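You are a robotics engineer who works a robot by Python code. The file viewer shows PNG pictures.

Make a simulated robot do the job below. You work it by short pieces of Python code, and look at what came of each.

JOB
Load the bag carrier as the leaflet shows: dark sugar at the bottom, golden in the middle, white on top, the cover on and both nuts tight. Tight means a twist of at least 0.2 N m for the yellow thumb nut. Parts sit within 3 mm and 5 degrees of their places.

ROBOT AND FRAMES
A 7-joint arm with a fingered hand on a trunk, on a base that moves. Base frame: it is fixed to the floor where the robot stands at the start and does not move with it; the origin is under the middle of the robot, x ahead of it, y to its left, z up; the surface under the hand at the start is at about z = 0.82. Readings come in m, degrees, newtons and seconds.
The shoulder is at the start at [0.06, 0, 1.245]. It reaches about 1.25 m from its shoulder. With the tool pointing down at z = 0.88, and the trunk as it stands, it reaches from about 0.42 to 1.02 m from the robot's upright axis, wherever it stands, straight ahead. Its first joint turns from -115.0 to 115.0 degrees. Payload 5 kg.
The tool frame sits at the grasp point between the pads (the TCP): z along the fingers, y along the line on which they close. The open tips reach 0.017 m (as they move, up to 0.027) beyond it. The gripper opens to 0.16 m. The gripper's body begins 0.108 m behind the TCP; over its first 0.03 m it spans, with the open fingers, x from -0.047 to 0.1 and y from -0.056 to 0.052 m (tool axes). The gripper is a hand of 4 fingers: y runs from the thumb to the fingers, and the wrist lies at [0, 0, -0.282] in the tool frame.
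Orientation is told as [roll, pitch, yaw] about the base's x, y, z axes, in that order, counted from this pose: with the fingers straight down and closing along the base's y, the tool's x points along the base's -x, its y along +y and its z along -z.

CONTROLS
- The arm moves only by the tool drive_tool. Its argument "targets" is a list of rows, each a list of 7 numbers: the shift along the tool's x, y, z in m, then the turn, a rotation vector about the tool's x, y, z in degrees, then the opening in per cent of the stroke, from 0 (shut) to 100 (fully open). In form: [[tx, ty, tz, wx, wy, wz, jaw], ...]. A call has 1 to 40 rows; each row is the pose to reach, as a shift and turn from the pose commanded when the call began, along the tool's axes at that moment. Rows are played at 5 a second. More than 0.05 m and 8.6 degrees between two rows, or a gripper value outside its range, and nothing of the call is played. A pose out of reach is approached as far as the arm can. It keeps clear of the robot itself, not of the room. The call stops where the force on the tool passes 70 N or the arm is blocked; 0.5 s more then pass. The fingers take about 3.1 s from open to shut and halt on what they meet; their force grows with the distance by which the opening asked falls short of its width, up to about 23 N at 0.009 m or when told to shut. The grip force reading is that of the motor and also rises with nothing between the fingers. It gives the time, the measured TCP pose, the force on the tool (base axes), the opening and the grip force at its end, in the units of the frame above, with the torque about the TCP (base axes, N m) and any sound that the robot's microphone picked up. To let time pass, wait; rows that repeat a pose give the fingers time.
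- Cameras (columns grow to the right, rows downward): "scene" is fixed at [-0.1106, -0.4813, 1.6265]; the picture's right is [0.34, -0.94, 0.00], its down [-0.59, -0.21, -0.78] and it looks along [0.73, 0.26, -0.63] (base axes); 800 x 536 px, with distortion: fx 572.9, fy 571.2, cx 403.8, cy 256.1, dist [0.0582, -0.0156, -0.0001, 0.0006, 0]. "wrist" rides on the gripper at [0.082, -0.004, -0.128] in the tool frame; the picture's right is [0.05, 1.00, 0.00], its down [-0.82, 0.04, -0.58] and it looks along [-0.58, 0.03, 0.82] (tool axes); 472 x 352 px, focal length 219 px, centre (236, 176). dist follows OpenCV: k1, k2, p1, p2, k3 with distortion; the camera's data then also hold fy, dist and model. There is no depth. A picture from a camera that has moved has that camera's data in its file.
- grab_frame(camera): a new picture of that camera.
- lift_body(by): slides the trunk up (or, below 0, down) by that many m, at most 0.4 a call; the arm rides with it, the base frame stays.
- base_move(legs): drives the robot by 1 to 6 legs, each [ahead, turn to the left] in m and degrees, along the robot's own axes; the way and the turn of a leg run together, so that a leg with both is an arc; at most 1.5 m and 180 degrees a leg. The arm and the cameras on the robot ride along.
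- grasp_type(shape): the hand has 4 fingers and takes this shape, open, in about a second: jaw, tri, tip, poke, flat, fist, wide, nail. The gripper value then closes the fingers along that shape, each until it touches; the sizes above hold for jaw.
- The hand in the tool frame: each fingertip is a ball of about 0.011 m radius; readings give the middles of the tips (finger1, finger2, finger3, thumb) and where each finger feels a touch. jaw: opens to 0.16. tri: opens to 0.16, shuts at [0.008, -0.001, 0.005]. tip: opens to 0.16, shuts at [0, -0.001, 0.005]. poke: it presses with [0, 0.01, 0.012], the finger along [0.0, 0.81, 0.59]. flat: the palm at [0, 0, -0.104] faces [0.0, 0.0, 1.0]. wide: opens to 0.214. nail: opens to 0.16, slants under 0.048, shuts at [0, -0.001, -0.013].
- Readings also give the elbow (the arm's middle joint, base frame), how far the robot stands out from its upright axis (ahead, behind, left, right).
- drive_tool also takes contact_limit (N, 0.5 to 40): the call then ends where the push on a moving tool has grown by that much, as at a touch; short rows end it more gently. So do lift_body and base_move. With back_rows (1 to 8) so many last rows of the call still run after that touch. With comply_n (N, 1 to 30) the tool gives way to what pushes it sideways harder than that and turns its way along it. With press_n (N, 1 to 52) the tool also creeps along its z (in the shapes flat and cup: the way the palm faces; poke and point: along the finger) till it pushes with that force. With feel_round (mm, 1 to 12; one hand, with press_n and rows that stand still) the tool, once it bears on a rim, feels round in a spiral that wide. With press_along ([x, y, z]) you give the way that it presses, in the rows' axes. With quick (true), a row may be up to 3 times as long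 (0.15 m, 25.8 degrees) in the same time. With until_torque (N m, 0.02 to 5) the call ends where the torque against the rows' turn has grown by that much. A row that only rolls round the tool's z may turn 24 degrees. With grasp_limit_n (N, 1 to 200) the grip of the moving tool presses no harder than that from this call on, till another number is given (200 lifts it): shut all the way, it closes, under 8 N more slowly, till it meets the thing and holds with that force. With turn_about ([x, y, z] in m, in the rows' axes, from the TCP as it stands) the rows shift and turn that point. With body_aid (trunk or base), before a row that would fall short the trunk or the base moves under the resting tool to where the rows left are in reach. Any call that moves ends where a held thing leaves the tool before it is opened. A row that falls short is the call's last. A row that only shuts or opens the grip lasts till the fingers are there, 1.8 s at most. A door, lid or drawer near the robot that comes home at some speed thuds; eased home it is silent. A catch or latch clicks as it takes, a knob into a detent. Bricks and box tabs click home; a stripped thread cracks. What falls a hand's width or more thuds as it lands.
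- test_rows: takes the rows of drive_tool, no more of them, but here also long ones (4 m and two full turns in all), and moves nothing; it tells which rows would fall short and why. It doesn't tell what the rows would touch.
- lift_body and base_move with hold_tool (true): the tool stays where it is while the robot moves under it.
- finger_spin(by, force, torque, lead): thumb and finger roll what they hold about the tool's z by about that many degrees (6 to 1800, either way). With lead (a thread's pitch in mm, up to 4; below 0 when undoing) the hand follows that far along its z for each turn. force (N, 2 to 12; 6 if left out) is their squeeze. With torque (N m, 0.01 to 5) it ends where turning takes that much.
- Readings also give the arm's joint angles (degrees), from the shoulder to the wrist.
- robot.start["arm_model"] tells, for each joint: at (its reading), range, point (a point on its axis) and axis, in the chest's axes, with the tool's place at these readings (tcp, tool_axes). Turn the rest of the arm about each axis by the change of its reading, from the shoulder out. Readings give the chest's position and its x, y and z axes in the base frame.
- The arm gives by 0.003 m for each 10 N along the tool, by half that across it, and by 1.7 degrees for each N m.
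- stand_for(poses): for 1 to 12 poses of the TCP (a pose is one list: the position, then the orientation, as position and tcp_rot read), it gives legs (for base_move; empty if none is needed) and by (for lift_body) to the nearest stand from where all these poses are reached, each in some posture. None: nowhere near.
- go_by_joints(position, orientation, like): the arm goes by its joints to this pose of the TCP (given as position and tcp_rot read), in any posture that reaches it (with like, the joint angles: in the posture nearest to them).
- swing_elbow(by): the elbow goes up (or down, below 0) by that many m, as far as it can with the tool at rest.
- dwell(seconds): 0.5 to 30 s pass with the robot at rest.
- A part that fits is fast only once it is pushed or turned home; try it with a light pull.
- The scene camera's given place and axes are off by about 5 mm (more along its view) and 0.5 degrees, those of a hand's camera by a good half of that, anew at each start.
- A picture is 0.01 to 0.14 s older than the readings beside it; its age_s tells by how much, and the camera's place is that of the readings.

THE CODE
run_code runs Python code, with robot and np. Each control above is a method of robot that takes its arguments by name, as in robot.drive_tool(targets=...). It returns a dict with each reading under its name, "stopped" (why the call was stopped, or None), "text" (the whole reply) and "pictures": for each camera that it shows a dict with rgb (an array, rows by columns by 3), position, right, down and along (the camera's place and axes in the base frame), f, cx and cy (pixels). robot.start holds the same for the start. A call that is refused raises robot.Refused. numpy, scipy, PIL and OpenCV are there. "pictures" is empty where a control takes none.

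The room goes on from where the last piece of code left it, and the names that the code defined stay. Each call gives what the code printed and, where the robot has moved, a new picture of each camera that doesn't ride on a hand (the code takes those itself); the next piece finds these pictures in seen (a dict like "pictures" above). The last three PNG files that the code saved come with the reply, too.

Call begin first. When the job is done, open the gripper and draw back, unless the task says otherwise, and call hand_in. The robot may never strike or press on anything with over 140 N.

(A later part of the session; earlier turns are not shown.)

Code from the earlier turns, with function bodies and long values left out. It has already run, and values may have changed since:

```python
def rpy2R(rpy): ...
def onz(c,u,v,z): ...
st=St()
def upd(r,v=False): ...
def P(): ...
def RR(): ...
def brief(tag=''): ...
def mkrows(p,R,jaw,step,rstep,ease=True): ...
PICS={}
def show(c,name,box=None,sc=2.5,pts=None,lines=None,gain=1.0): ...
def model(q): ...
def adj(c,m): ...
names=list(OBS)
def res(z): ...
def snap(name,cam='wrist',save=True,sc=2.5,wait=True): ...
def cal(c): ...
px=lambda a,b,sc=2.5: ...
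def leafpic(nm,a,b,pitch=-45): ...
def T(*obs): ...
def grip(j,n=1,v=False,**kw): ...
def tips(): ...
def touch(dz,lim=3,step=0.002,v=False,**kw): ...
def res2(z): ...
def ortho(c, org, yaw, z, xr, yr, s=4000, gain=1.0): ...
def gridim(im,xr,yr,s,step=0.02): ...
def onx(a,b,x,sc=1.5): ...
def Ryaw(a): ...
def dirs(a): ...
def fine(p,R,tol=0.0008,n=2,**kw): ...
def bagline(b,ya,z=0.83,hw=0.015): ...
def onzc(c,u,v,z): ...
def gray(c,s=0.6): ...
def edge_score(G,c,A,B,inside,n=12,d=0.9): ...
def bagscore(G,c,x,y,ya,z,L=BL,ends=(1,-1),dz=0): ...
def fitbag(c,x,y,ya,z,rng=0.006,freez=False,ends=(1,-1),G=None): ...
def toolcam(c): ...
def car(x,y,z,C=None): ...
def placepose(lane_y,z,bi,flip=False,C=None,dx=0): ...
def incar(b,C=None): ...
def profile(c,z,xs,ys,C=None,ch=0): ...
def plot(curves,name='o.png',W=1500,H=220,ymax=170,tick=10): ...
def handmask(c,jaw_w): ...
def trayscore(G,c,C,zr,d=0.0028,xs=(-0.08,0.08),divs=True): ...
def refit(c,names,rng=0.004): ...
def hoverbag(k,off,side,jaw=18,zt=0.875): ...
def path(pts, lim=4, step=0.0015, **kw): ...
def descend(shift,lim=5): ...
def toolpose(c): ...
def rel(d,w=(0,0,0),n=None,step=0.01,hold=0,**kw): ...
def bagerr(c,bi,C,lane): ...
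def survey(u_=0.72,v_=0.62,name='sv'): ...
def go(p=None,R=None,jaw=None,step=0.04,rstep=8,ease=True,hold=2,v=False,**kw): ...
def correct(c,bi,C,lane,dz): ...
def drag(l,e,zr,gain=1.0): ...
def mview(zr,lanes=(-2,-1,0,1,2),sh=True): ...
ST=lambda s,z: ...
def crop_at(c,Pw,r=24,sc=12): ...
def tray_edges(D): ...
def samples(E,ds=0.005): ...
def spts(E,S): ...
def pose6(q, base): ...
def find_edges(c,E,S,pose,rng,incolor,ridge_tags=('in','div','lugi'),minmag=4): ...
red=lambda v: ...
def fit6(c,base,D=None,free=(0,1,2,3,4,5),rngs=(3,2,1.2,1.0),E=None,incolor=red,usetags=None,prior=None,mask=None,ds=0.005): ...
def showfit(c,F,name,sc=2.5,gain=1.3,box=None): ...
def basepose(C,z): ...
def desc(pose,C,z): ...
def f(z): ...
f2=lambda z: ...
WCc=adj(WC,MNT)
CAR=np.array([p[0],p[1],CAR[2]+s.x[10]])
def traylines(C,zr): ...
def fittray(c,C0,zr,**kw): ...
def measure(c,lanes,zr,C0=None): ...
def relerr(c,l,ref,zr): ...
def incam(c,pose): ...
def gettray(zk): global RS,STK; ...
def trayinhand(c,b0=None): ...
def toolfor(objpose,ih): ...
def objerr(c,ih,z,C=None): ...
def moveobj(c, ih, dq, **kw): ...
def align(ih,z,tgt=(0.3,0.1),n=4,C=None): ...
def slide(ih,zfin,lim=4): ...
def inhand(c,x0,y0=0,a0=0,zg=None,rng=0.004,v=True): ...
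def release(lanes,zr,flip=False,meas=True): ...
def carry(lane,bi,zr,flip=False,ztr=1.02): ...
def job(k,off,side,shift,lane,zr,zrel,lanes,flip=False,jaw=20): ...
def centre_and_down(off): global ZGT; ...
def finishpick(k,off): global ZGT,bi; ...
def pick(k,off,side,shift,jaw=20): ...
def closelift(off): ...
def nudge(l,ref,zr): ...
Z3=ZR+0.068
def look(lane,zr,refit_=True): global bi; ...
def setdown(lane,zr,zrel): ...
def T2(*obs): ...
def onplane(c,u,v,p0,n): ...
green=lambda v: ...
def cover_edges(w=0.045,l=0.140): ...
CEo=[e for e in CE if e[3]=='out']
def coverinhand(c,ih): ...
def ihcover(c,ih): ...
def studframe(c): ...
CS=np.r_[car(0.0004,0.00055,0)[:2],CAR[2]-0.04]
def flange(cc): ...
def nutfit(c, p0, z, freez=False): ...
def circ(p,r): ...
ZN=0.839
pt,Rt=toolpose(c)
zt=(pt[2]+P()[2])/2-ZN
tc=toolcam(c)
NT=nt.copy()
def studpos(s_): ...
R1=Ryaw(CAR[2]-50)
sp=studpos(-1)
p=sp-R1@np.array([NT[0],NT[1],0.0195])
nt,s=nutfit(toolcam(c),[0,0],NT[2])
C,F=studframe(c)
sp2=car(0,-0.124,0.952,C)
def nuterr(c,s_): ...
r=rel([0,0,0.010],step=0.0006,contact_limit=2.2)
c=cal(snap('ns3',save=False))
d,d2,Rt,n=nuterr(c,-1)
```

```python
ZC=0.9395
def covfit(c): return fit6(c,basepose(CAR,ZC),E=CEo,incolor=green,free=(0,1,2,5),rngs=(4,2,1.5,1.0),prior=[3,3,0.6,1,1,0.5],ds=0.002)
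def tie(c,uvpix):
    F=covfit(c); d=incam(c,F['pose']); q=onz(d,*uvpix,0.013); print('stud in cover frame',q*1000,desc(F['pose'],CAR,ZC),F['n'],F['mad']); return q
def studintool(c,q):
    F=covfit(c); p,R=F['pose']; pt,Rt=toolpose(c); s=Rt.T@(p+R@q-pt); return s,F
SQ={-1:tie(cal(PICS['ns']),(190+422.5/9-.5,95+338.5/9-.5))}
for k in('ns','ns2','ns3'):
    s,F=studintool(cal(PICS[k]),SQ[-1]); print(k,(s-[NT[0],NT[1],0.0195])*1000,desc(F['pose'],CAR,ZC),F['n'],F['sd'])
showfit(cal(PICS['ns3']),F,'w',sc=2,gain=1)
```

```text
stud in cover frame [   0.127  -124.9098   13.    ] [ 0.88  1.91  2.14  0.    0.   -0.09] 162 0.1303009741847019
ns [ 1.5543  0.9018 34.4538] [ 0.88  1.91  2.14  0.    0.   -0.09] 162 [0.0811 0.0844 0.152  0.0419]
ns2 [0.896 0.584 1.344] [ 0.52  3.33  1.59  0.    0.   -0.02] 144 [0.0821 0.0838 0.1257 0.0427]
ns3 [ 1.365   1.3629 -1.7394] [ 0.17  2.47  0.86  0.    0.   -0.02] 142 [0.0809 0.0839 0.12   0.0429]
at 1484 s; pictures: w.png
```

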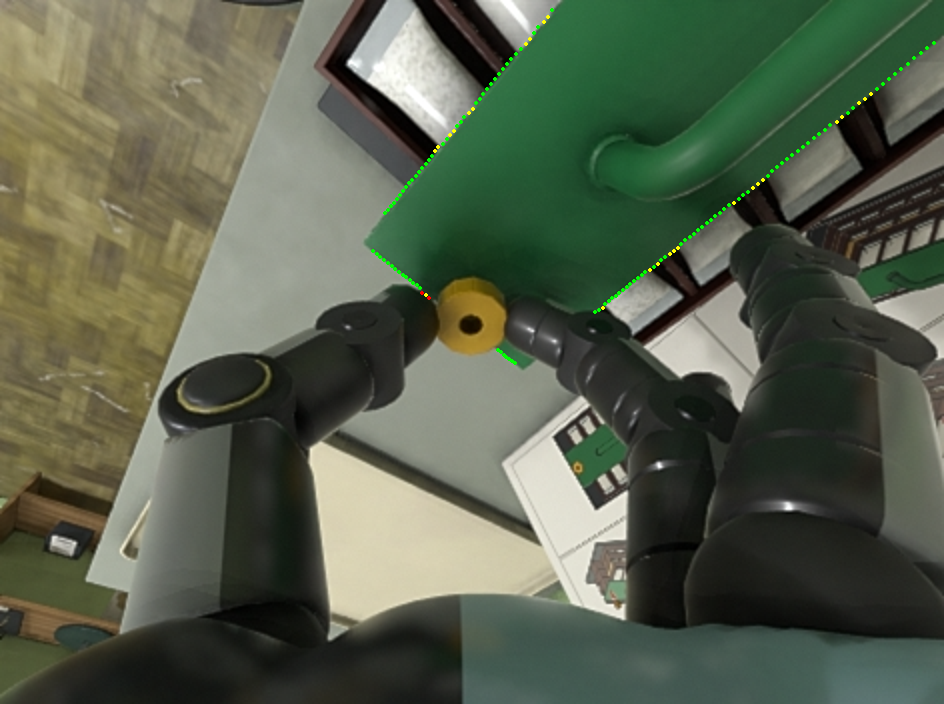

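```python
def nuterr2(c,s_):
    s,F=studintool(c,SQ[s_]); nt,_=nutfit(toolcam(c),NT[:2],NT[2]); d=s-[nt[0],nt[1],0.0195]
    # take out the fit's range bias along the line of sight
    r=(s-WCc['position']); d=d+r*0.012; return d
rel([0,0,-0.002]); rel([0.0004,0.0014,0],hold=1)
c=cal(snap('ns2',save=False)); d=nuterr2(c,-1); print(d*1000)
if np.hypot(*d[:2])>0.0004: rel([d[0],d[1],0],hold=1); c=cal(snap('ns2',save=False)); print(nuterr2(c,-1)*1000)
r=rel([0,0,0.008],step=0.0006,contact_limit=2.5); brief()
c=cal(snap('ns3',save=False)); print(nuterr2(c,-1)*1000,st.r['mean force'],st.r.get('touch')); print(st.r['text'])
```

```text
[0.3363 0.4748 1.0577]
[-0.6778 -0.3742  0.8244]
stop: stopped in row 14: the force on the tool changed by as much as was ask
 t 1489.9 p [0.6988, -0.1524, 0.9651] rot [0.2, 0.0, -79.3] F [-0.9, -2.5, -0.6] T [-0.01, -0.01, -0.01] w 0.0224 ff 8.4
[ 0.7212  0.3084 -6.0703] [-0.34, -1.32, -0.42] [None, [0.0006, 0.013, 0.0051], None, [-0.0003, -0.0133, 0.0046]]
time_s: 1490.4
position: [0.6988, -0.1524, 0.9651]
tcp_rot: [0.2, 0.0, -79.3]
wrist_force: [-1.2, -1.0, -1.0]
mean force: [-0.34, -1.32, -0.42]
wrist_torque: [-0.01, 0.02, 0.01]
grip_width: 0.0224
finger_force: 7.9
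shape: tip
fingertips: [[0.0308, 0.0958, 0.0037], [0.0003, 0.0211, 0.0068], [-0.0303, 0.095, 0.0054], [0.0004, -0.0236, 0.004]]
touch: [-, [0.0006, 0.013, 0.0051], -, [-0.0003, -0.0133, 0.0046]]
joint angles: [23.8, 30.4, 4.3, 127.9, -5.2, 21.9, -47.2]
elbow: [0.5291, -0.027, 1.6588]
trunk travel left (down, up): [-0.605, 0.385]
robot x, y, heading: [0.2656, 0.198, -21.3]
stands out: [0.643, 0.31, 0.35, 0.35]
chest position: [0.2665, 0.1979, 1.2496]
chest axes: [[0.9329, -0.3602, -0.0001], [0.3602, 0.9329, 0.0001], [0.0001, -0.0001, 1.0]]
at 1490 s; pictures: scene
```

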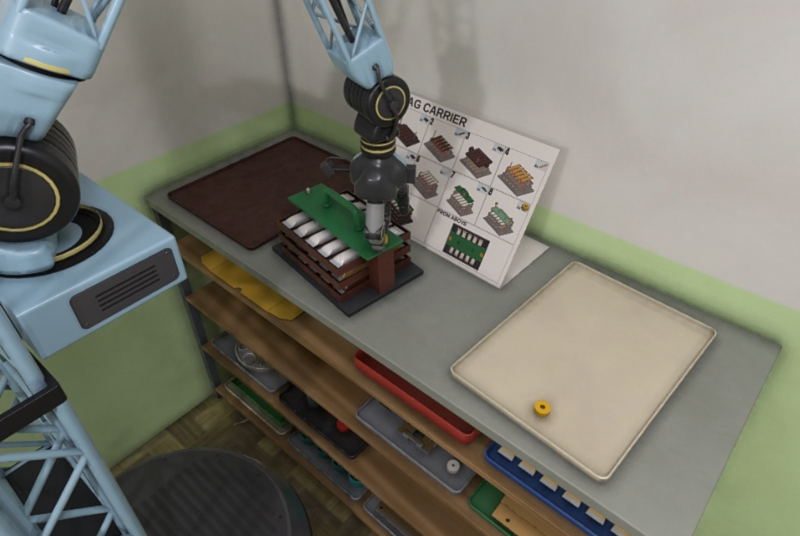

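```python
rel(RR().T@np.array([-0.0002,-0.0005,0]),hold=1)
r=rel([0,0,0.005],step=0.0005,contact_limit=3); brief()
c=cal(snap('ns3',save=False)); print(nuterr2(c,-1)*1000,st.r['mean force'],st.r.get('touch'))
show(c,'w',box=(190,95,290,195),sc=7); show(snap('s',cam='scene',save=False,wait=False),'s1',box=(345,205,420,275),sc=10)
```

```text
stop: stopped in row 4: the force on the tool changed by as much as was aske
 t 1492.2 p [0.6988, -0.1527, 0.9648] rot [0.2, 0.0, -79.3] F [-0.4, -0.4, 1.3] T [0.0, -0.01, 0.01] w 0.0229 ff 7.8
[ 0.8988  0.2282 -6.3827] [-0.15, -0.72, 0.95] [None, [0.0001, 0.0131, 0.0062], None, [0.0016, -0.0138, 0.0045]]
at 1493 s; pictures: scene, w.png, s1.png
```

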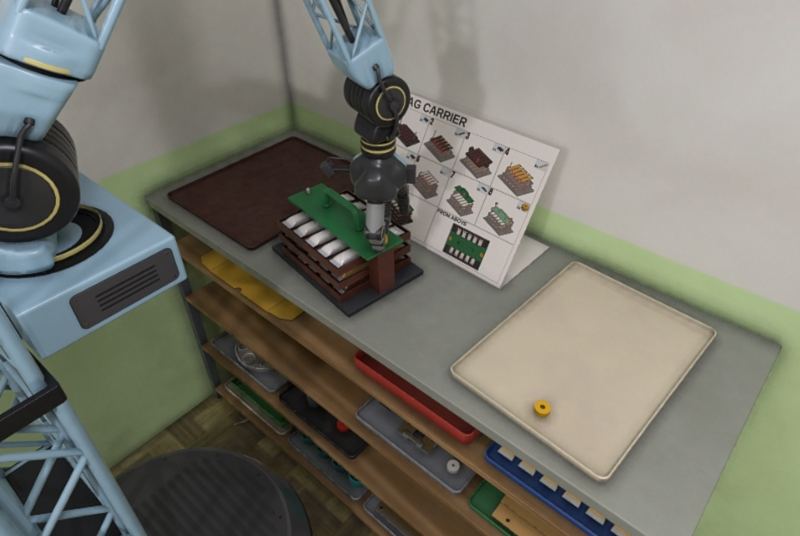

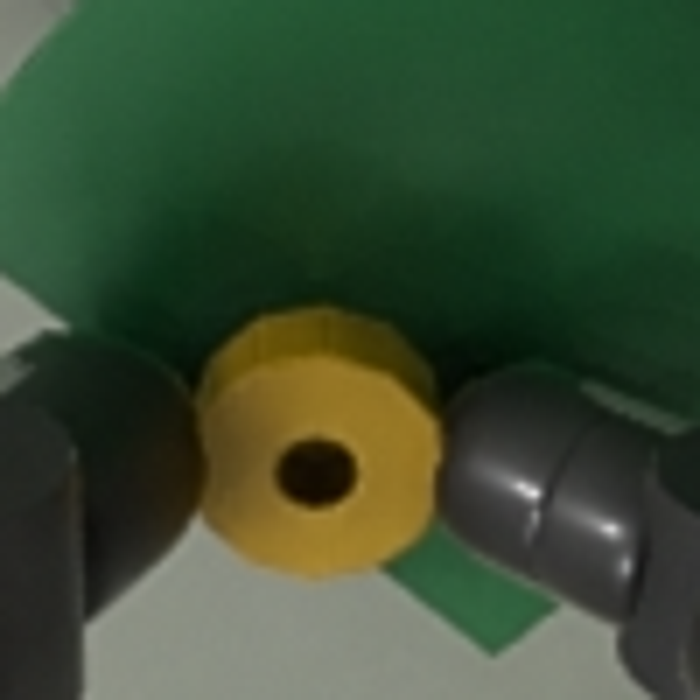

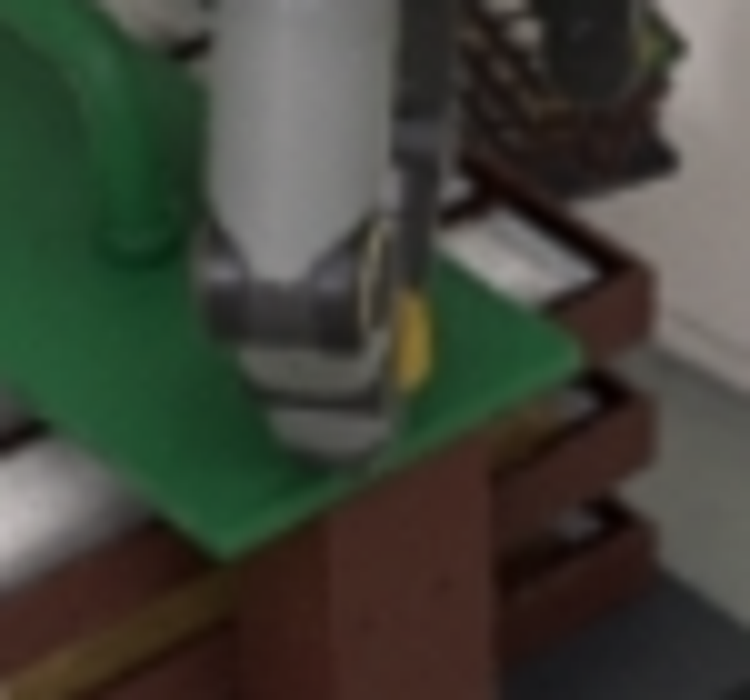

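```python
grip(22,2,grasp_limit_n=200)
rel([0.0003,0,0.002],[0,0,40],n=6,hold=1)
def nutstate(tag,s_,save=True):
    c=cal(snap(tag,save=False)); s,F=studintool(c,SQ[s_]); s=s+(s-WCc['position'])*0.012
    nt,sc=nutfit(toolcam(c),[0,0],0.003)
    # the nut lies on the stud's axis: find its top's height on the line of sight
    r=nt-WCc['position']; t=(s[0]-WCc['position'][0])/r[0]; top=WCc['position']+r*t
    print('stud in tool',(s*1000).round(1),'nut top in tool',(top*1000).round(1),'top over cover mm',round((s[2]+0.013-top[2])*1000,1),'tcp',P()[2],round(sc))
    return c,s,top
c,s,top=nutstate('ns4',-1)
r=upd(robot.finger_spin(by=360,force=6,torque=0.15,lead=1.25),True); st.jaw=st.r['grip_width']/0.16*100
c,s,top=nutstate('ns5',-1)
show(c,'w',box=(170,95,310,205),sc=6)
```

```text
stud in tool [-0.3 -0.2 11.2] nut top in tool [-0.3 -0.2  1.6] top over cover mm 22.7 tcp 0.9634 232
time_s: 1517.7
position: [0.6988, -0.1513, 0.9621]
tcp_rot: [0.0, -0.4, 60.8]
wrist_force: [-0.7, 0.4, 0.6]
mean force: [0.17, -0.15, 0.11]
wrist_torque: [0.01, 0.0, -0.03]
grip_width: 0.0316
finger_force: 0.1
shape: tip
fingertips: [[0.0298, 0.1241, -0.0129], [0.0004, 0.0266, 0.0061], [-0.0292, 0.1241, -0.0135], [-0.0003, -0.0289, 0.0052]]
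joint angles: [-17.0, 39.8, -44.3, 127.9, 54.4, 33.9, 119.0]
elbow: [0.6632, 0.1227, 1.6128]
trunk travel left (down, up): [-0.605, 0.385]
robot x, y, heading: [0.2656, 0.198, -21.3]
stands out: [0.613, 0.31, 0.35, 0.35]
chest position: [0.2666, 0.1981, 1.2498]
chest axes: [[0.9329, -0.3602, -0.0001], [0.3602, 0.9329, -0.0001], [0.0001, 0.0, 1.0]]
fingers rolled: 360.0
strokes: 3
stud in tool [ 1.7  0.4 10.3] nut top in tool [1.7 0.4 0.4] top over cover mm 23.0 tcp 0.9621 228
at 1518 s; pictures: scene, w.png
```

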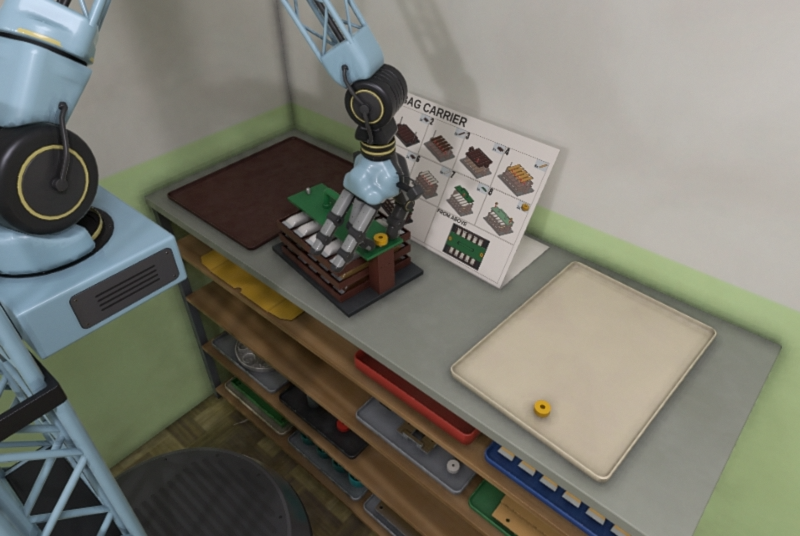

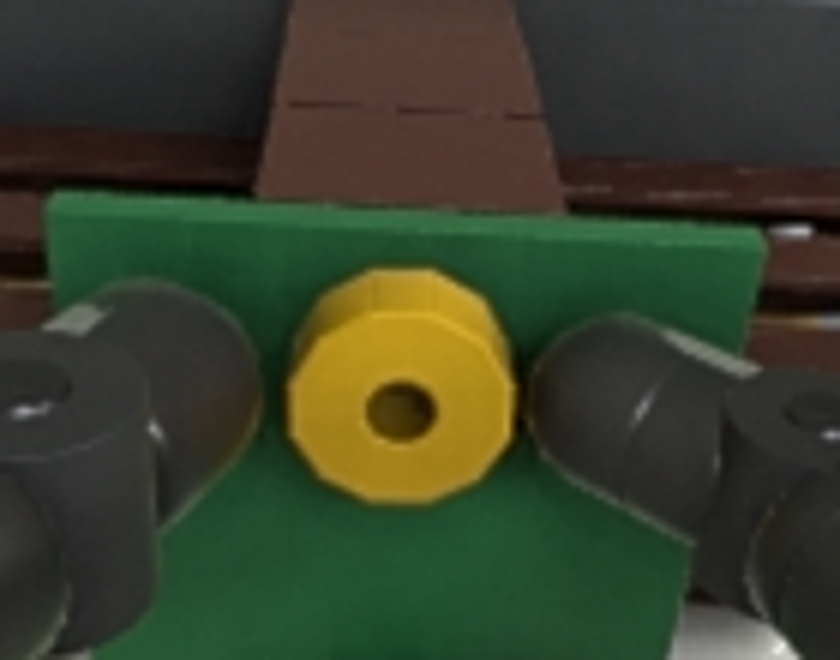

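```python
def yawrel(): return (st.r['tcp_rot'][2]-CAR[2]+180)%360-180
def turnback(deg):
    n=int(np.ceil(deg/16)); rows=[[0,0,0,0,0,-deg*(i+1)/n,float(st.jaw)] for i in range(n)]; rows+=[rows[-1]]*2
    return upd(robot.drive_tool(targets=rows))
grip(23,1); turnback(180); brief()
c,s,top=nutstate('ns6',-1); print(st.r['joint angles'])
show(c,'w',box=(170,95,310,205),sc=6); show(snap('s',cam='scene',save=False,wait=False),'s1',box=(270,160,430,320),sc=5)
```

```text
t 1521.7 p [0.6989, -0.1517, 0.9617] rot [-0.1, 0.0, -119.3] F [0.7, -0.3, 0.5] T [-0.03, 0.01, 0.03] w 0.0376 ff 0.1
stud in tool [-0.6 -0.4  9.9] nut top in tool [-0.6 -0.4  1.3] top over cover mm 21.6 tcp 0.9613 250
[18.4, 30.8, -1.9, 127.8, 2.7, 21.6, -14.0]
at 1522 s; pictures: scene, w.png, s1.png
```

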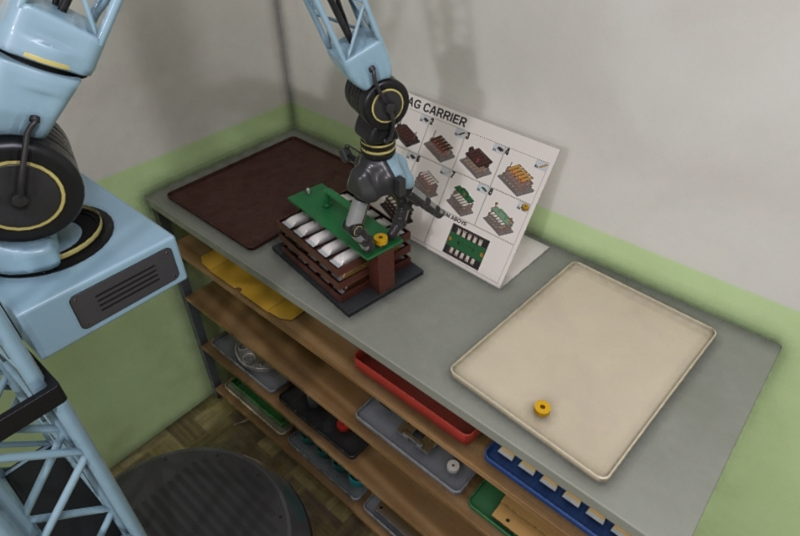

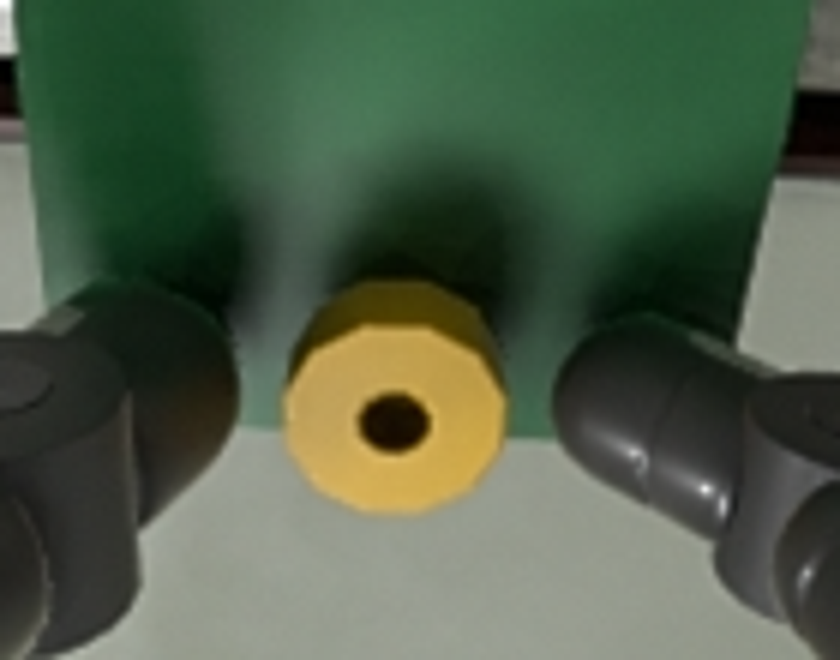

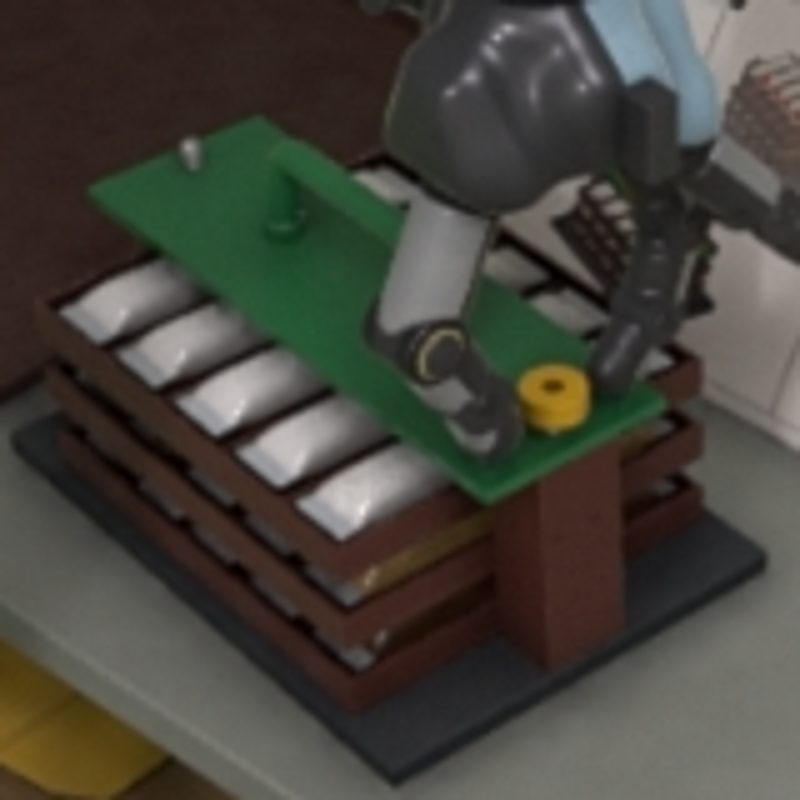

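```python
import inspect
print(P(), yawrel())
```

```text
[ 0.6976 -0.1503  0.9613] -90.03846668828524
at 1522 s; pictures: none, as the robot has not moved
```

```python
c,s,top=nutstate('n0',-1); show(c,'n0',sc=2.2); print(st.r['text']); print(st.r.keys())
```

```text
stud in tool [-0.7 -0.4  9.8] nut top in tool [-0.7 -0.4  1.4] top over cover mm 21.4 tcp 0.9613 236
time_s: 1522.7
position: [0.6976, -0.1502, 0.9613]
tcp_rot: [-0.3, -0.1, -119.6]
wrist_force: [-0.6, -0.6, 0.4]
mean force: [0.07, -0.07, -0.03]
wrist_torque: [-0.02, 0.01, 0.01]
grip_width: 0.0376
finger_force: 0.0
shape: tip
fingertips: [[0.0298, 0.1241, -0.0129], [-0.0004, 0.0283, 0.0057], [-0.0292, 0.1241, -0.0135], [-0.0001, -0.031, 0.005]]
joint angles: [18.4, 30.8, -1.9, 127.8, 2.7, 21.6, -14.0]
elbow: [0.5465, -0.0109, 1.6584]
trunk travel left (down, up): [-0.605, 0.385]
robot x, y, heading: [0.2656, 0.198, -21.3]
stands out: [0.672, 0.31, 0.35, 0.35]
chest position: [0.2665, 0.1981, 1.2498]
chest axes: [[0.9329, -0.3602, -0.0001], [0.3602, 0.9329, 0.0], [0.0001, 0.0, 1.0]]
dict_keys(['stopped', 'text', 'time_s', 'position', 'tcp_rot', 'wrist_force', 'mean force', 'wrist_torque', 'grip_width', 'finger_force', 'shape', 'fingertips', 'joint angles', 'elbow', 'trunk travel left (down, up)', 'robot x, y, heading', 'stands out', 'chest position', 'chest axes', 'pictures'])
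at 1523 s; pictures: scene, n0.png
```

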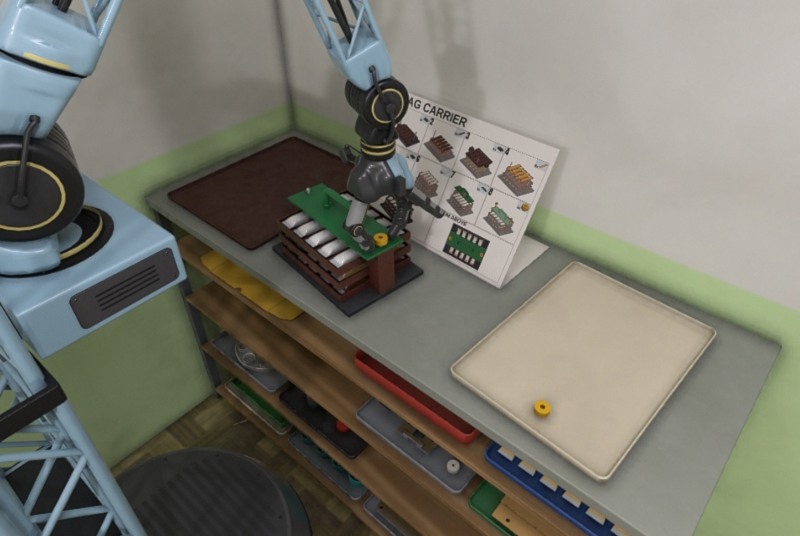

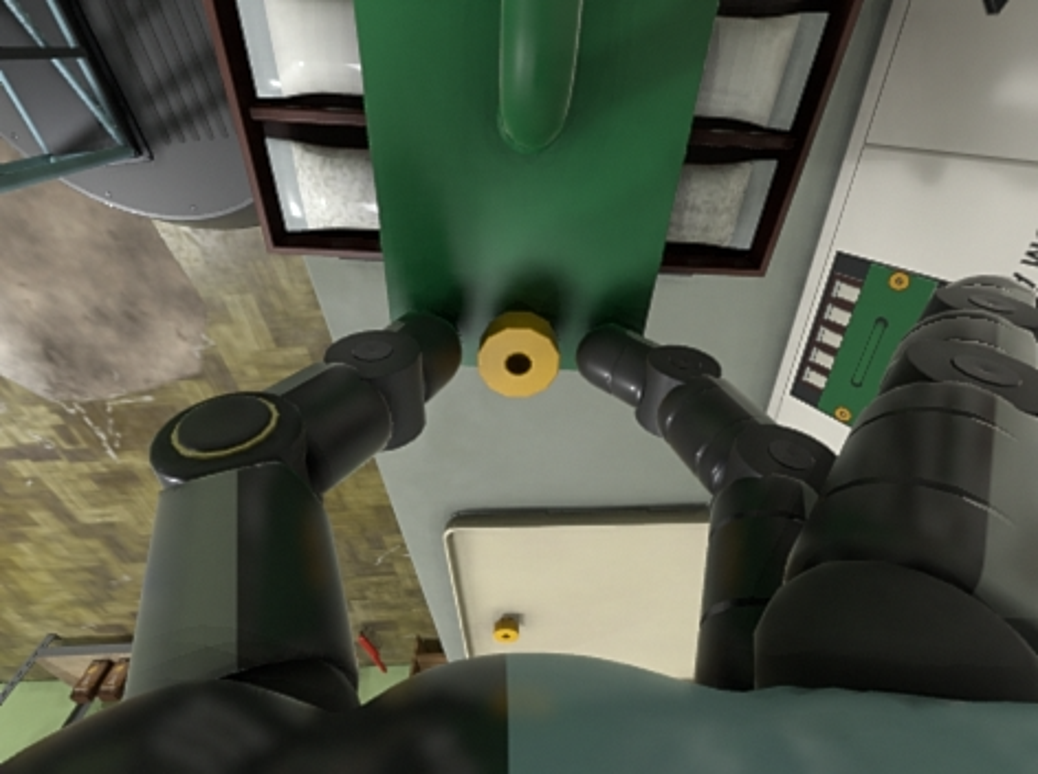

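```python
def stroke(deg=180,lim=6,tq=0.12,dz=0.0006,step=8,about=(0,0,0),v=False):
    r=grip(0,2,grasp_limit_n=lim); r=upd(robot.dwell(seconds=0.6)); y0=yawrel()
    print(' gripped w',r['grip_width'],'ff',r['finger_force'],'F',r['mean force'],'T',r['wrist_torque'])
    n=int(np.ceil(deg/step)); rows=[[0,0,dz*(i+1)/n,0,0,deg*(i+1)/n,0.] for i in range(n)]
    r=robot.drive_tool(targets=rows,until_torque=tq,turn_about=list(map(float,about))); st.r=r
    if v: print(r['text'])
    print(' turned',round((y0-yawrel())%360,1),'stop',r['stopped'],'w',r['grip_width'],'F',r['wrist_force'],'T',r['wrist_torque'],'z',P()[2],[l for l in r['text'].split('\n') if 'sound' in l or 'heard' in l])
    return r,(y0-yawrel())%360
def letgo(): return grip(23,3,grasp_limit_n=200)
P0=P().copy(); R0=RR().copy()
r,a=stroke(about=(-0.0006,-0.0004,0),v=True)
if not r['stopped']:
    letgo(); turnback(a); brief(); nutstate('n1',-1)
```

```text
gripped w 0.0233 ff 5.8 F [-1.0, 0.79, -0.34] T [-0.03, -0.04, 0.01]
time_s: 1529.9
position: [0.6979, -0.1527, 0.9622]
tcp_rot: [0.1, -0.3, 60.4]
wrist_force: [1.2, -0.5, 0.1]
wrist_torque: [-0.02, -0.01, -0.01]
grip_width: 0.0226
finger_force: 5.9
shape: tip
fingertips: [[0.0303, 0.1055, 0.0013], [0.0, 0.0215, 0.0061], [-0.03, 0.1055, 0.0003], [0.0004, -0.0238, 0.0042]]
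touch: [-, [-0.001, 0.0128, 0.0058], -, [0.0004, -0.0132, 0.0043]]
joint angles: [-16.6, 39.7, -43.9, 127.9, 54.0, 33.5, 119.6]
elbow: [0.6625, 0.119, 1.6178]
joints allow a turn about the tool's z of: [70.0, -360.0]
trunk travel left (down, up): [-0.605, 0.385]
robot x, y, heading: [0.2656, 0.198, -21.3]
stands out: [0.609, 0.31, 0.35, 0.35]
chest position: [0.2665, 0.1978, 1.2498]
chest axes: [[0.9328, -0.3603, -0.0001], [0.3603, 0.9328, 0.0002], [0.0001, -0.0002, 1.0]]
 turned 180.0 stop None w 0.0226 F [1.2, -0.5, 0.1] T [-0.02, -0.01, -0.01] z 0.9622 []
 t 1534.6 p [0.6969, -0.1524, 0.9599] rot [0.1, 0.2, -118.8] F [-0.8, 0.2, -0.1] T [0.02, -0.02, 0.0] w 0.0363 ff 0.1
stud in tool [0.  0.6 9.5] nut top in tool [0.  0.8 2. ] top over cover mm 20.5 tcp 0.9597 239
at 1535 s; pictures: scene
```

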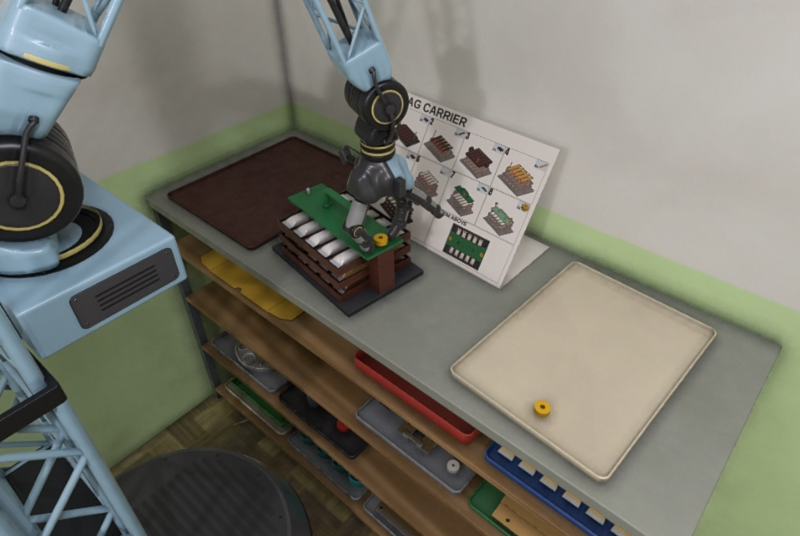

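```python
def recentre(s_,z,yaw):
    c,s,top=nutstate('nn',s_); R=RR(); p=P()+R@np.array([top[0],top[1]+0.0005,0]); p[2]=z
    if np.linalg.norm(p-P())>0.0006 or abs(yawrel()-yaw)>2: go(p,Ryaw(CAR[2]+yaw),hold=1)
    return top
for k in range(4):
    recentre(-1,0.9602,-90)
    r,a=stroke(dz=0.0003,about=(0,-0.0005,0))
    if r['stopped']: break
    letgo(); turnback(a)
if not r['stopped']:
    c,s,top=nutstate('n1',-1); show(c,'n1',box=(150,90,330,230),sc=5)
```

```text
stud in tool [0.  0.5 9.5] nut top in tool [0.  0.7 1.9] top over cover mm 20.6 tcp 0.9597 246
 gripped w 0.0209 ff 6.1 F [-1.0, 0.49, 0.11] T [0.04, 0.0, 0.01]
 turned 180.0 stop None w 0.0197 F [0.4, -0.3, 0.6] T [-0.02, 0.01, 0.04] z 0.9613 []
stud in tool [-0.2 -0.3  9.4] nut top in tool [-0.2 -0.2  2.3] top over cover mm 20.1 tcp 0.9613 227
 gripped w 0.0235 ff 6.2 F [1.06, -0.62, 1.92] T [0.06, 0.05, 0.03]
 turned 180.3 stop None w 0.0226 F [3.4, 2.9, 1.0] T [0.01, -0.05, 0.03] z 0.9604 []
stud in tool [-2.7  1.1  9.4] nut top in tool [-2.7  1.3  6.8] top over cover mm 15.7 tcp 0.9598 222
 gripped w 0.0219 ff 6.1 F [-0.7, -0.27, 1.33] T [0.01, 0.03, 0.0]
 turned 179.7 stop None w 0.0207 F [2.2, 4.7, 3.8] T [0.12, 0.1, 0.02] z 0.9613 []
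stud in tool [ 0.4 -0.2  9. ] nut top in tool [0.4 0.3 5.6] top over cover mm 16.4 tcp 0.9607 218
 gripped w 0.0208 ff 6.5 F [-0.92, 0.22, 4.58] T [0.08, 0.12, 0.03]
 turned 179.9 stop None w 0.0215 F [1.2, 2.9, 3.4] T [0.04, 0.11, 0.05] z 0.9608 []
stud in tool [ 3.1 -0.4  9. ] nut top in tool [ 3.1 -0.1  2.5] top over cover mm 19.5 tcp 0.9614 196
at 1590 s; pictures: scene, n1.png
```

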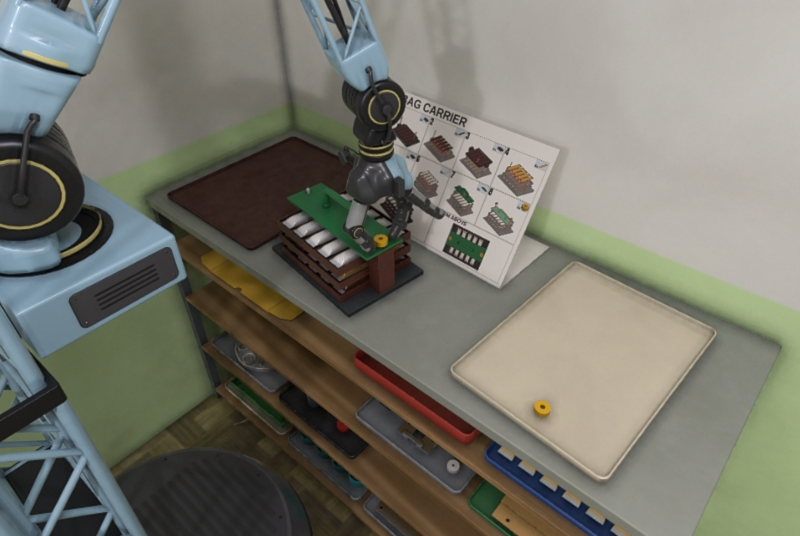

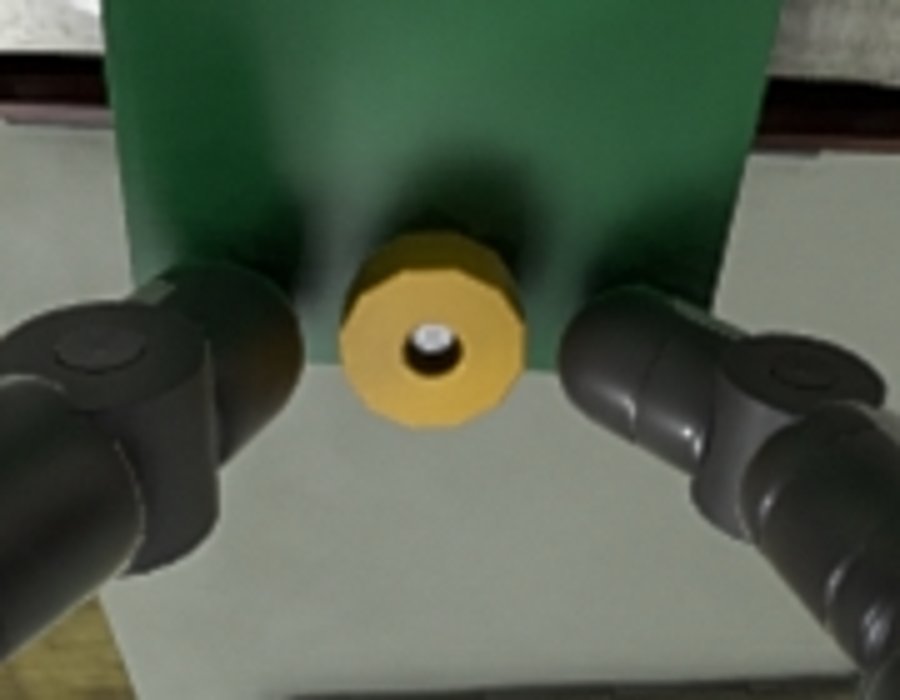

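```python
for nm in ['n0','nn','n1']:
    c=cal(PICS[nm]); F=covfit(c); print(nm,'cover',desc(F['pose'],CAR,ZC),F['n'],F['mad'])
    F3=fit6(c,basepose(CAR,Z3),rngs=(3,2,1.5,1.0),prior=[2,2,0.7,0.1,0.1,0.3]); print('   tray',desc(F3['pose'],CAR,Z3),F3['n'],F3['mad'])
    nt,sc=nutfit(toolcam(c),[0,0],0.003,freez=True); pt,Rt=toolpose(c); print('   nut free z',nt*1000,sc,pt+Rt@nt, studpos(-1))
show(c,'n1',sc=2.2)
```

```text
n0 cover [-0.32  2.97  1.79  0.    0.   -0.05] 95 0.16731278314676118
   tray [-0.79  1.99  0.96  0.04  0.03 -0.01] 93 0.16960901140440865
   nut free z [-1.9249 -0.3772  3.3147] 235.6279543121778 [ 0.6969 -0.1526  0.9591] [ 0.6977 -0.1523  0.952 ]
nn cover [-0.67  0.    0.63  0.    0.   -0.12] 93 0.15668798205304815
   tray [-0.76  0.4  -0.47  0.02  0.02  0.03] 90 0.1772991941972602
   nut free z [0.9466 0.2815 4.6608] 219.93873163307467 [ 0.6962 -0.1535  0.9558] [ 0.6977 -0.1523  0.952 ]
n1 cover [ 0.19  2.68  2.    0.    0.   -0.15] 93 0.16332898782655927
   tray [ 0.34  0.84  0.95  0.01  0.   -0.03] 92 0.1683183558326255
   nut free z [1.4726 0.0497 5.1453] 198.60053787805379 [ 0.6972 -0.1535  0.9567] [ 0.6977 -0.1523  0.952 ]
at 1590 s; pictures: n1.png
```

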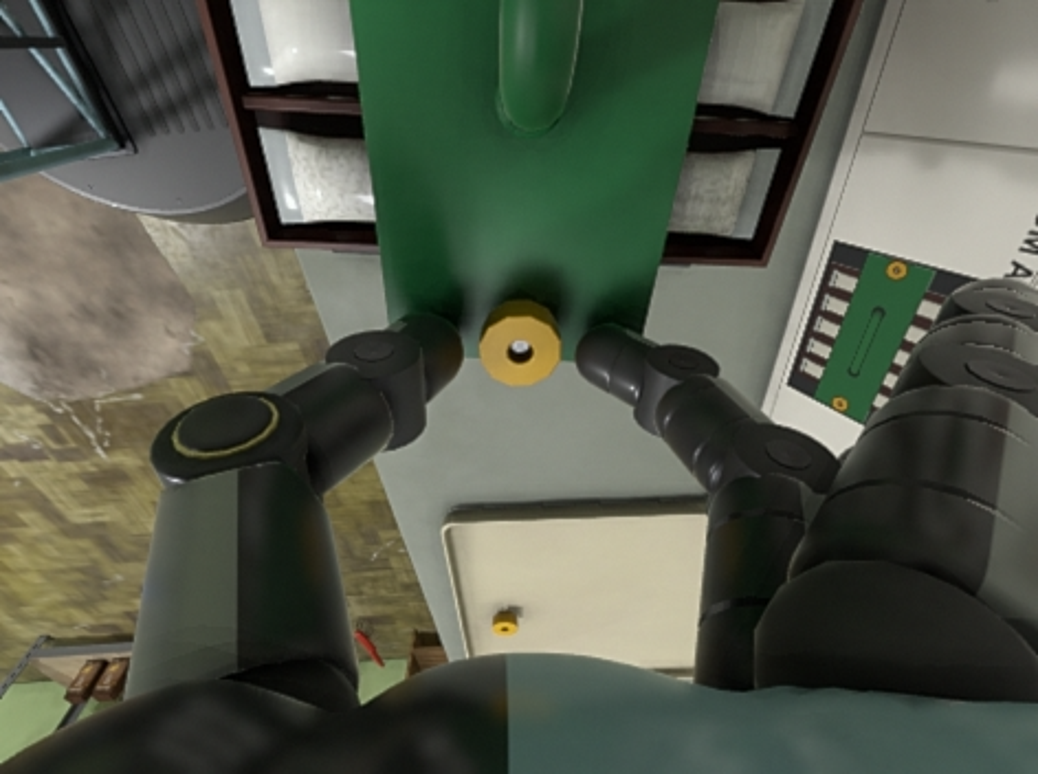

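```python
def nutstate2(c,s_,p0=(0,0),z=0.004):
    F=fit6(c,basepose(CAR,Z3),rngs=(3,2,1.5,1.0),prior=[2,2,0.7,0.1,0.1,0.3]); p,R=F['pose']; tip=p+R@np.array([0.00075,s_*0.124-0.0003,0.033])
    pt,Rt=toolpose(c); s=Rt.T@(tip-pt); nt,sc=nutfit(toolcam(c),p0,z); nf,_=nutfit(toolcam(c),p0,z,freez=True)
    r=nt-WCc['position']; t=(s[0]-WCc['position'][0])/r[0]; top=WCc['position']+r*t
    print('stud',(s*1000).round(1),'top',(top*1000).round(1),'free',(nf*1000).round(1),'top over stud tip',round((s[2]-top[2])*1000,1),round((s[2]-nf[2])*1000,1),'tcp',pt.round(4),round(sc))
    return s,top,nf
for nm in ['n0','nn','n1']: nutstate2(cal(PICS[nm]),-1)
```

```text
stud [-0.1 -0.2  9.8] top [-0.1 -0.4  0.5] free [-1.5 -0.4  2.6] top over stud tip 9.3 7.2 tcp [ 0.6982 -0.1511  0.9625] 235
stud [2.3 0.6 9.2] top [2.3 0.2 2.4] free [1.  0.3 4.7] top over stud tip 6.8 4.5 tcp [ 0.6954 -0.1542  0.9605] 220
stud [2.8 0.5 9.1] top [ 2.8 -0.   2.9] free [1.5 0.1 5.2] top over stud tip 6.2 4.0 tcp [ 0.6963 -0.1546  0.9619] 198
at 1590 s; pictures: none, as the robot has not moved
```

```python
def recentre(s_,z,yaw):
    c=cal(snap('nn',save=False)); s,top,nf=nutstate2(c,s_); R=RR(); m=np.array([s[0]-0.0007,top[1]+0.0005,0]); p=P()+R@m; p[2]=z
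    if np.linalg.norm(p-P())>0.0007 or abs(yawrel()-yaw)>2: go(p,Ryaw(CAR[2]+yaw),hold=1)
    return top
recentre(-1,0.964,-90); grip(20,2); upd(robot.dwell(seconds=0.5)); brief()
r=touch(0.008,2,0.0006); print(r['stopped']); brief(); r=upd(robot.dwell(seconds=0.6)); print(r['text'])
c=cal(snap('nn',save=False)); nutstate2(c,-1); show(c,'n1',box=(150,90,330,230),sc=5)
```

```text
stud [3.  0.4 8.7] top [ 3.  -0.2  2.3] free [ 1.6 -0.1  4.5] top over stud tip 6.3 4.1 tcp [ 0.6963 -0.1548  0.9615] 204
 t 1592.6 p [0.6981, -0.1523, 0.9623] rot [1.2, -2.3, -119.5] F [-0.1, -0.3, -0.5] T [0.03, 0.03, 0.0] w 0.0316 ff 0.1
stopped in row 3: the force on the tool changed by as much as was asked; the commanded pose now lies on the row's line, as far along as the tool got
 t 1593.8 p [0.6981, -0.1523, 0.9621] rot [1.2, -2.2, -119.5] F [0.1, 0.4, 1.1] T [0.0, 0.01, 0.0] w 0.0316 ff 0.0
time_s: 1594.4
position: [0.6981, -0.1523, 0.9621]
tcp_rot: [1.2, -2.3, -119.5]
wrist_force: [-0.3, -0.1, 1.5]
mean force: [0.22, -0.13, 0.89]
wrist_torque: [0.03, 0.01, -0.01]
grip_width: 0.0316
finger_force: 0.1
shape: tip
fingertips: [[0.0303, 0.1253, -0.0153], [0.0001, 0.0254, 0.0059], [-0.0306, 0.1253, -0.0148], [0.0006, -0.0289, 0.0044]]
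touch: [-, -, -, [0.0074, -0.0321, 0.0189]]
joint angles: [14.6, 30.6, -5.0, 129.1, 1.7, 18.9, -12.1]
elbow: [0.5543, 0.0037, 1.6596]
trunk travel left (down, up): [-0.607, 0.383]
robot x, y, heading: [0.2656, 0.198, -21.3]
stands out: [0.673, 0.31, 0.35, 0.35]
chest position: [0.2659, 0.1993, 1.2509]
chest axes: [[0.9329, -0.3602, -0.0001], [0.3602, 0.9329, 0.0], [0.0001, 0.0, 1.0]]
stud [ 0.7  0.6 10. ] top [0.7 0.1 3.3] free [-1.9  0.2  7.4] top over stud tip 6.6 2.6 tcp [ 0.6975 -0.1525  0.9614] 229
at 1595 s; pictures: scene, n1.png
```

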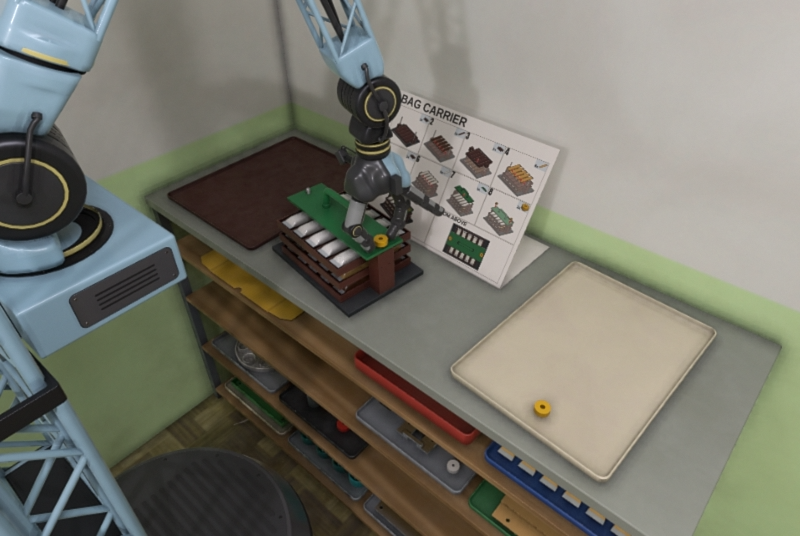

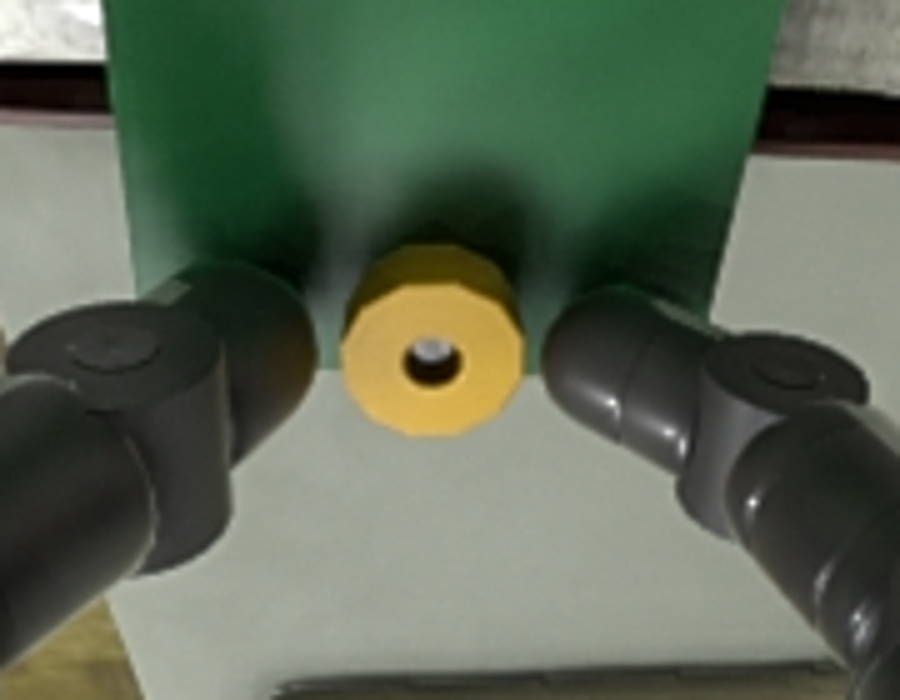

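```python
def straight(p,yaw):
    for k in range(3):
        go(p,Ryaw(CAR[2]+yaw),hold=2); upd(robot.dwell(seconds=0.5))
        if np.linalg.norm(P()-p)<0.0007 and max(abs(st.r['tcp_rot'][0]),abs(st.r['tcp_rot'][1]))<0.5: break
p=P(); p[2]=0.9635; straight(p,-90); brief()
r=touch(0.008,2,0.0006); r=upd(robot.dwell(seconds=0.6)); brief(); print(r['touch'] if 'touch' in r else None, r['mean force'])
c=cal(snap('nn',save=False)); nutstate2(c,-1)
```

```text
t 1599.0 p [0.6996, -0.1507, 0.9643] rot [-11.5, -5.0, -119.2] F [-0.2, -0.7, 3.0] T [-0.02, -0.04, 0.0] w 0.0315 ff 0.0
 t 1600.7 p [0.6979, -0.1495, 0.9658] rot [-11.6, -5.1, -119.2] F [0.5, 1.2, 2.2] T [-0.03, -0.04, -0.01] w 0.0321 ff 0.1
[None, [0.0058, 0.0265, 0.0192], None, None] [0.1, 0.13, 2.88]
stud [-1.3  3.2 14.2] top [-1.3  1.1  7.8] free [-5.9  1.5 15. ] top over stud tip 6.4 -0.8 tcp [ 0.6996 -0.151   0.9662] 136
at 1601 s; pictures: scene
```

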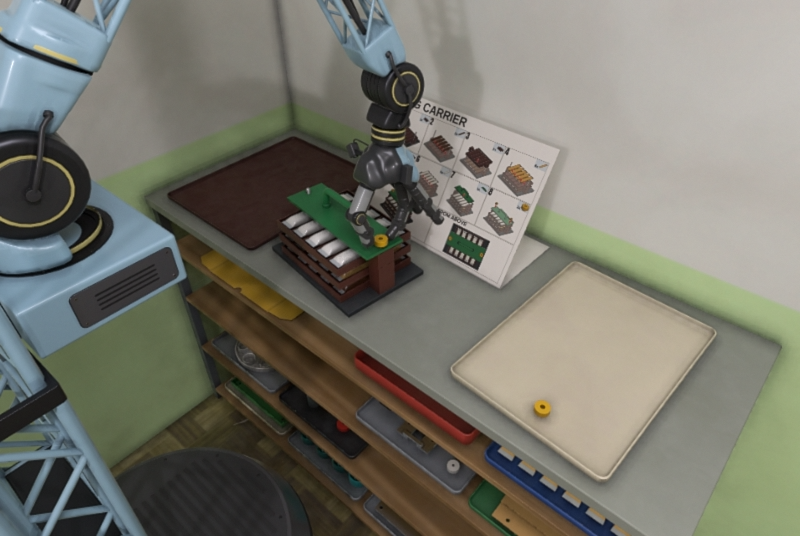

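```python
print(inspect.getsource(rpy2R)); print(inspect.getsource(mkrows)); print(R0)
import types
for k,v in list(globals().items()):
    if isinstance(v,types.FunctionType) and v.__globals__ is globals():
        def names(co):
            s=set(co.co_names)
            for x in co.co_consts:
                if isinstance(x,types.CodeType): s|=names(x)
            return s
        u=names(v.__code__)&{'R0','P0','stroke','letgo','recentre','straight','nutstate2','F3','top','nt','sc','nm','pt','Rt','F','a','s','c','r','p','k','f'}
        if u: print(k,u)
```

```text
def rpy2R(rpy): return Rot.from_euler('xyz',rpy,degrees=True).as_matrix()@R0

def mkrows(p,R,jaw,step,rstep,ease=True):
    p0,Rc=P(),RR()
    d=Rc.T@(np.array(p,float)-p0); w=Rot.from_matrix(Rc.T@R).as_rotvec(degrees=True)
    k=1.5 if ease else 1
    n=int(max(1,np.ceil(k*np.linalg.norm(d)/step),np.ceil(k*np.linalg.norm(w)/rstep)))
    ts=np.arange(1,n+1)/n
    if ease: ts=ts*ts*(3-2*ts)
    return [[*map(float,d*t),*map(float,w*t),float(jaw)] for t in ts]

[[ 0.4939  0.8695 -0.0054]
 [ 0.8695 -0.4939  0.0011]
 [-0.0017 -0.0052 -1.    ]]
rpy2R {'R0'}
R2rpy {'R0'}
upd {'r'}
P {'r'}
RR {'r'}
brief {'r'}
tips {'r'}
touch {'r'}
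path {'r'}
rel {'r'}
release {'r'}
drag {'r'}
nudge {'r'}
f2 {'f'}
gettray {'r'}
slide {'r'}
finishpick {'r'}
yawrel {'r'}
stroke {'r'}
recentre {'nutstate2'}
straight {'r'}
at 1601 s; pictures: none, as the robot has not moved
```

```python
R0=np.diag([-1.,1.,-1.])
c=cal(PICS['nn']); print(RR().round(3)); print(toolpose(c)[1].round(3))
p=P()+[0,0,0.005]; go(p,RR(),hold=1); brief()
p=np.array([0.6976,-0.152,0.968]); go(p,Ryaw(CAR[2]-90),rstep=4,hold=2); upd(robot.dwell(seconds=0.5)); brief()
c=cal(snap('nn',save=False)); nutstate2(c,-1,z=0.01); show(c,'n1',sc=2.2)
F=covfit(c); print(desc(F['pose'],CAR,ZC))
```

```text
[[ 0.486  0.846 -0.218]
 [ 0.869 -0.493  0.022]
 [-0.089 -0.2   -0.976]]
[[ 0.486  0.847 -0.216]
 [ 0.87  -0.493  0.022]
 [-0.088 -0.199 -0.976]]
 t 1602.0 p [0.6999, -0.1488, 0.9702] rot [-11.7, -5.1, -119.2] F [0.0, -1.0, -0.4] T [-0.03, -0.02, 0.01] w 0.0317 ff 0.1
 t 1604.1 p [0.6964, -0.1529, 0.9673] rot [0.1, 0.0, -119.5] F [0.0, 1.2, 0.5] T [0.03, 0.01, 0.02] w 0.0316 ff 0.0
stud [ 0.8  1.  16.6] top [ 0.8  0.3 10.2] free [-0.7  0.4 13. ] top over stud tip 6.4 3.6 tcp [ 0.6968 -0.152   0.9683] 190
[-0.38  0.    0.84  0.    0.   -0.12]
at 1605 s; pictures: scene, n1.png
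```

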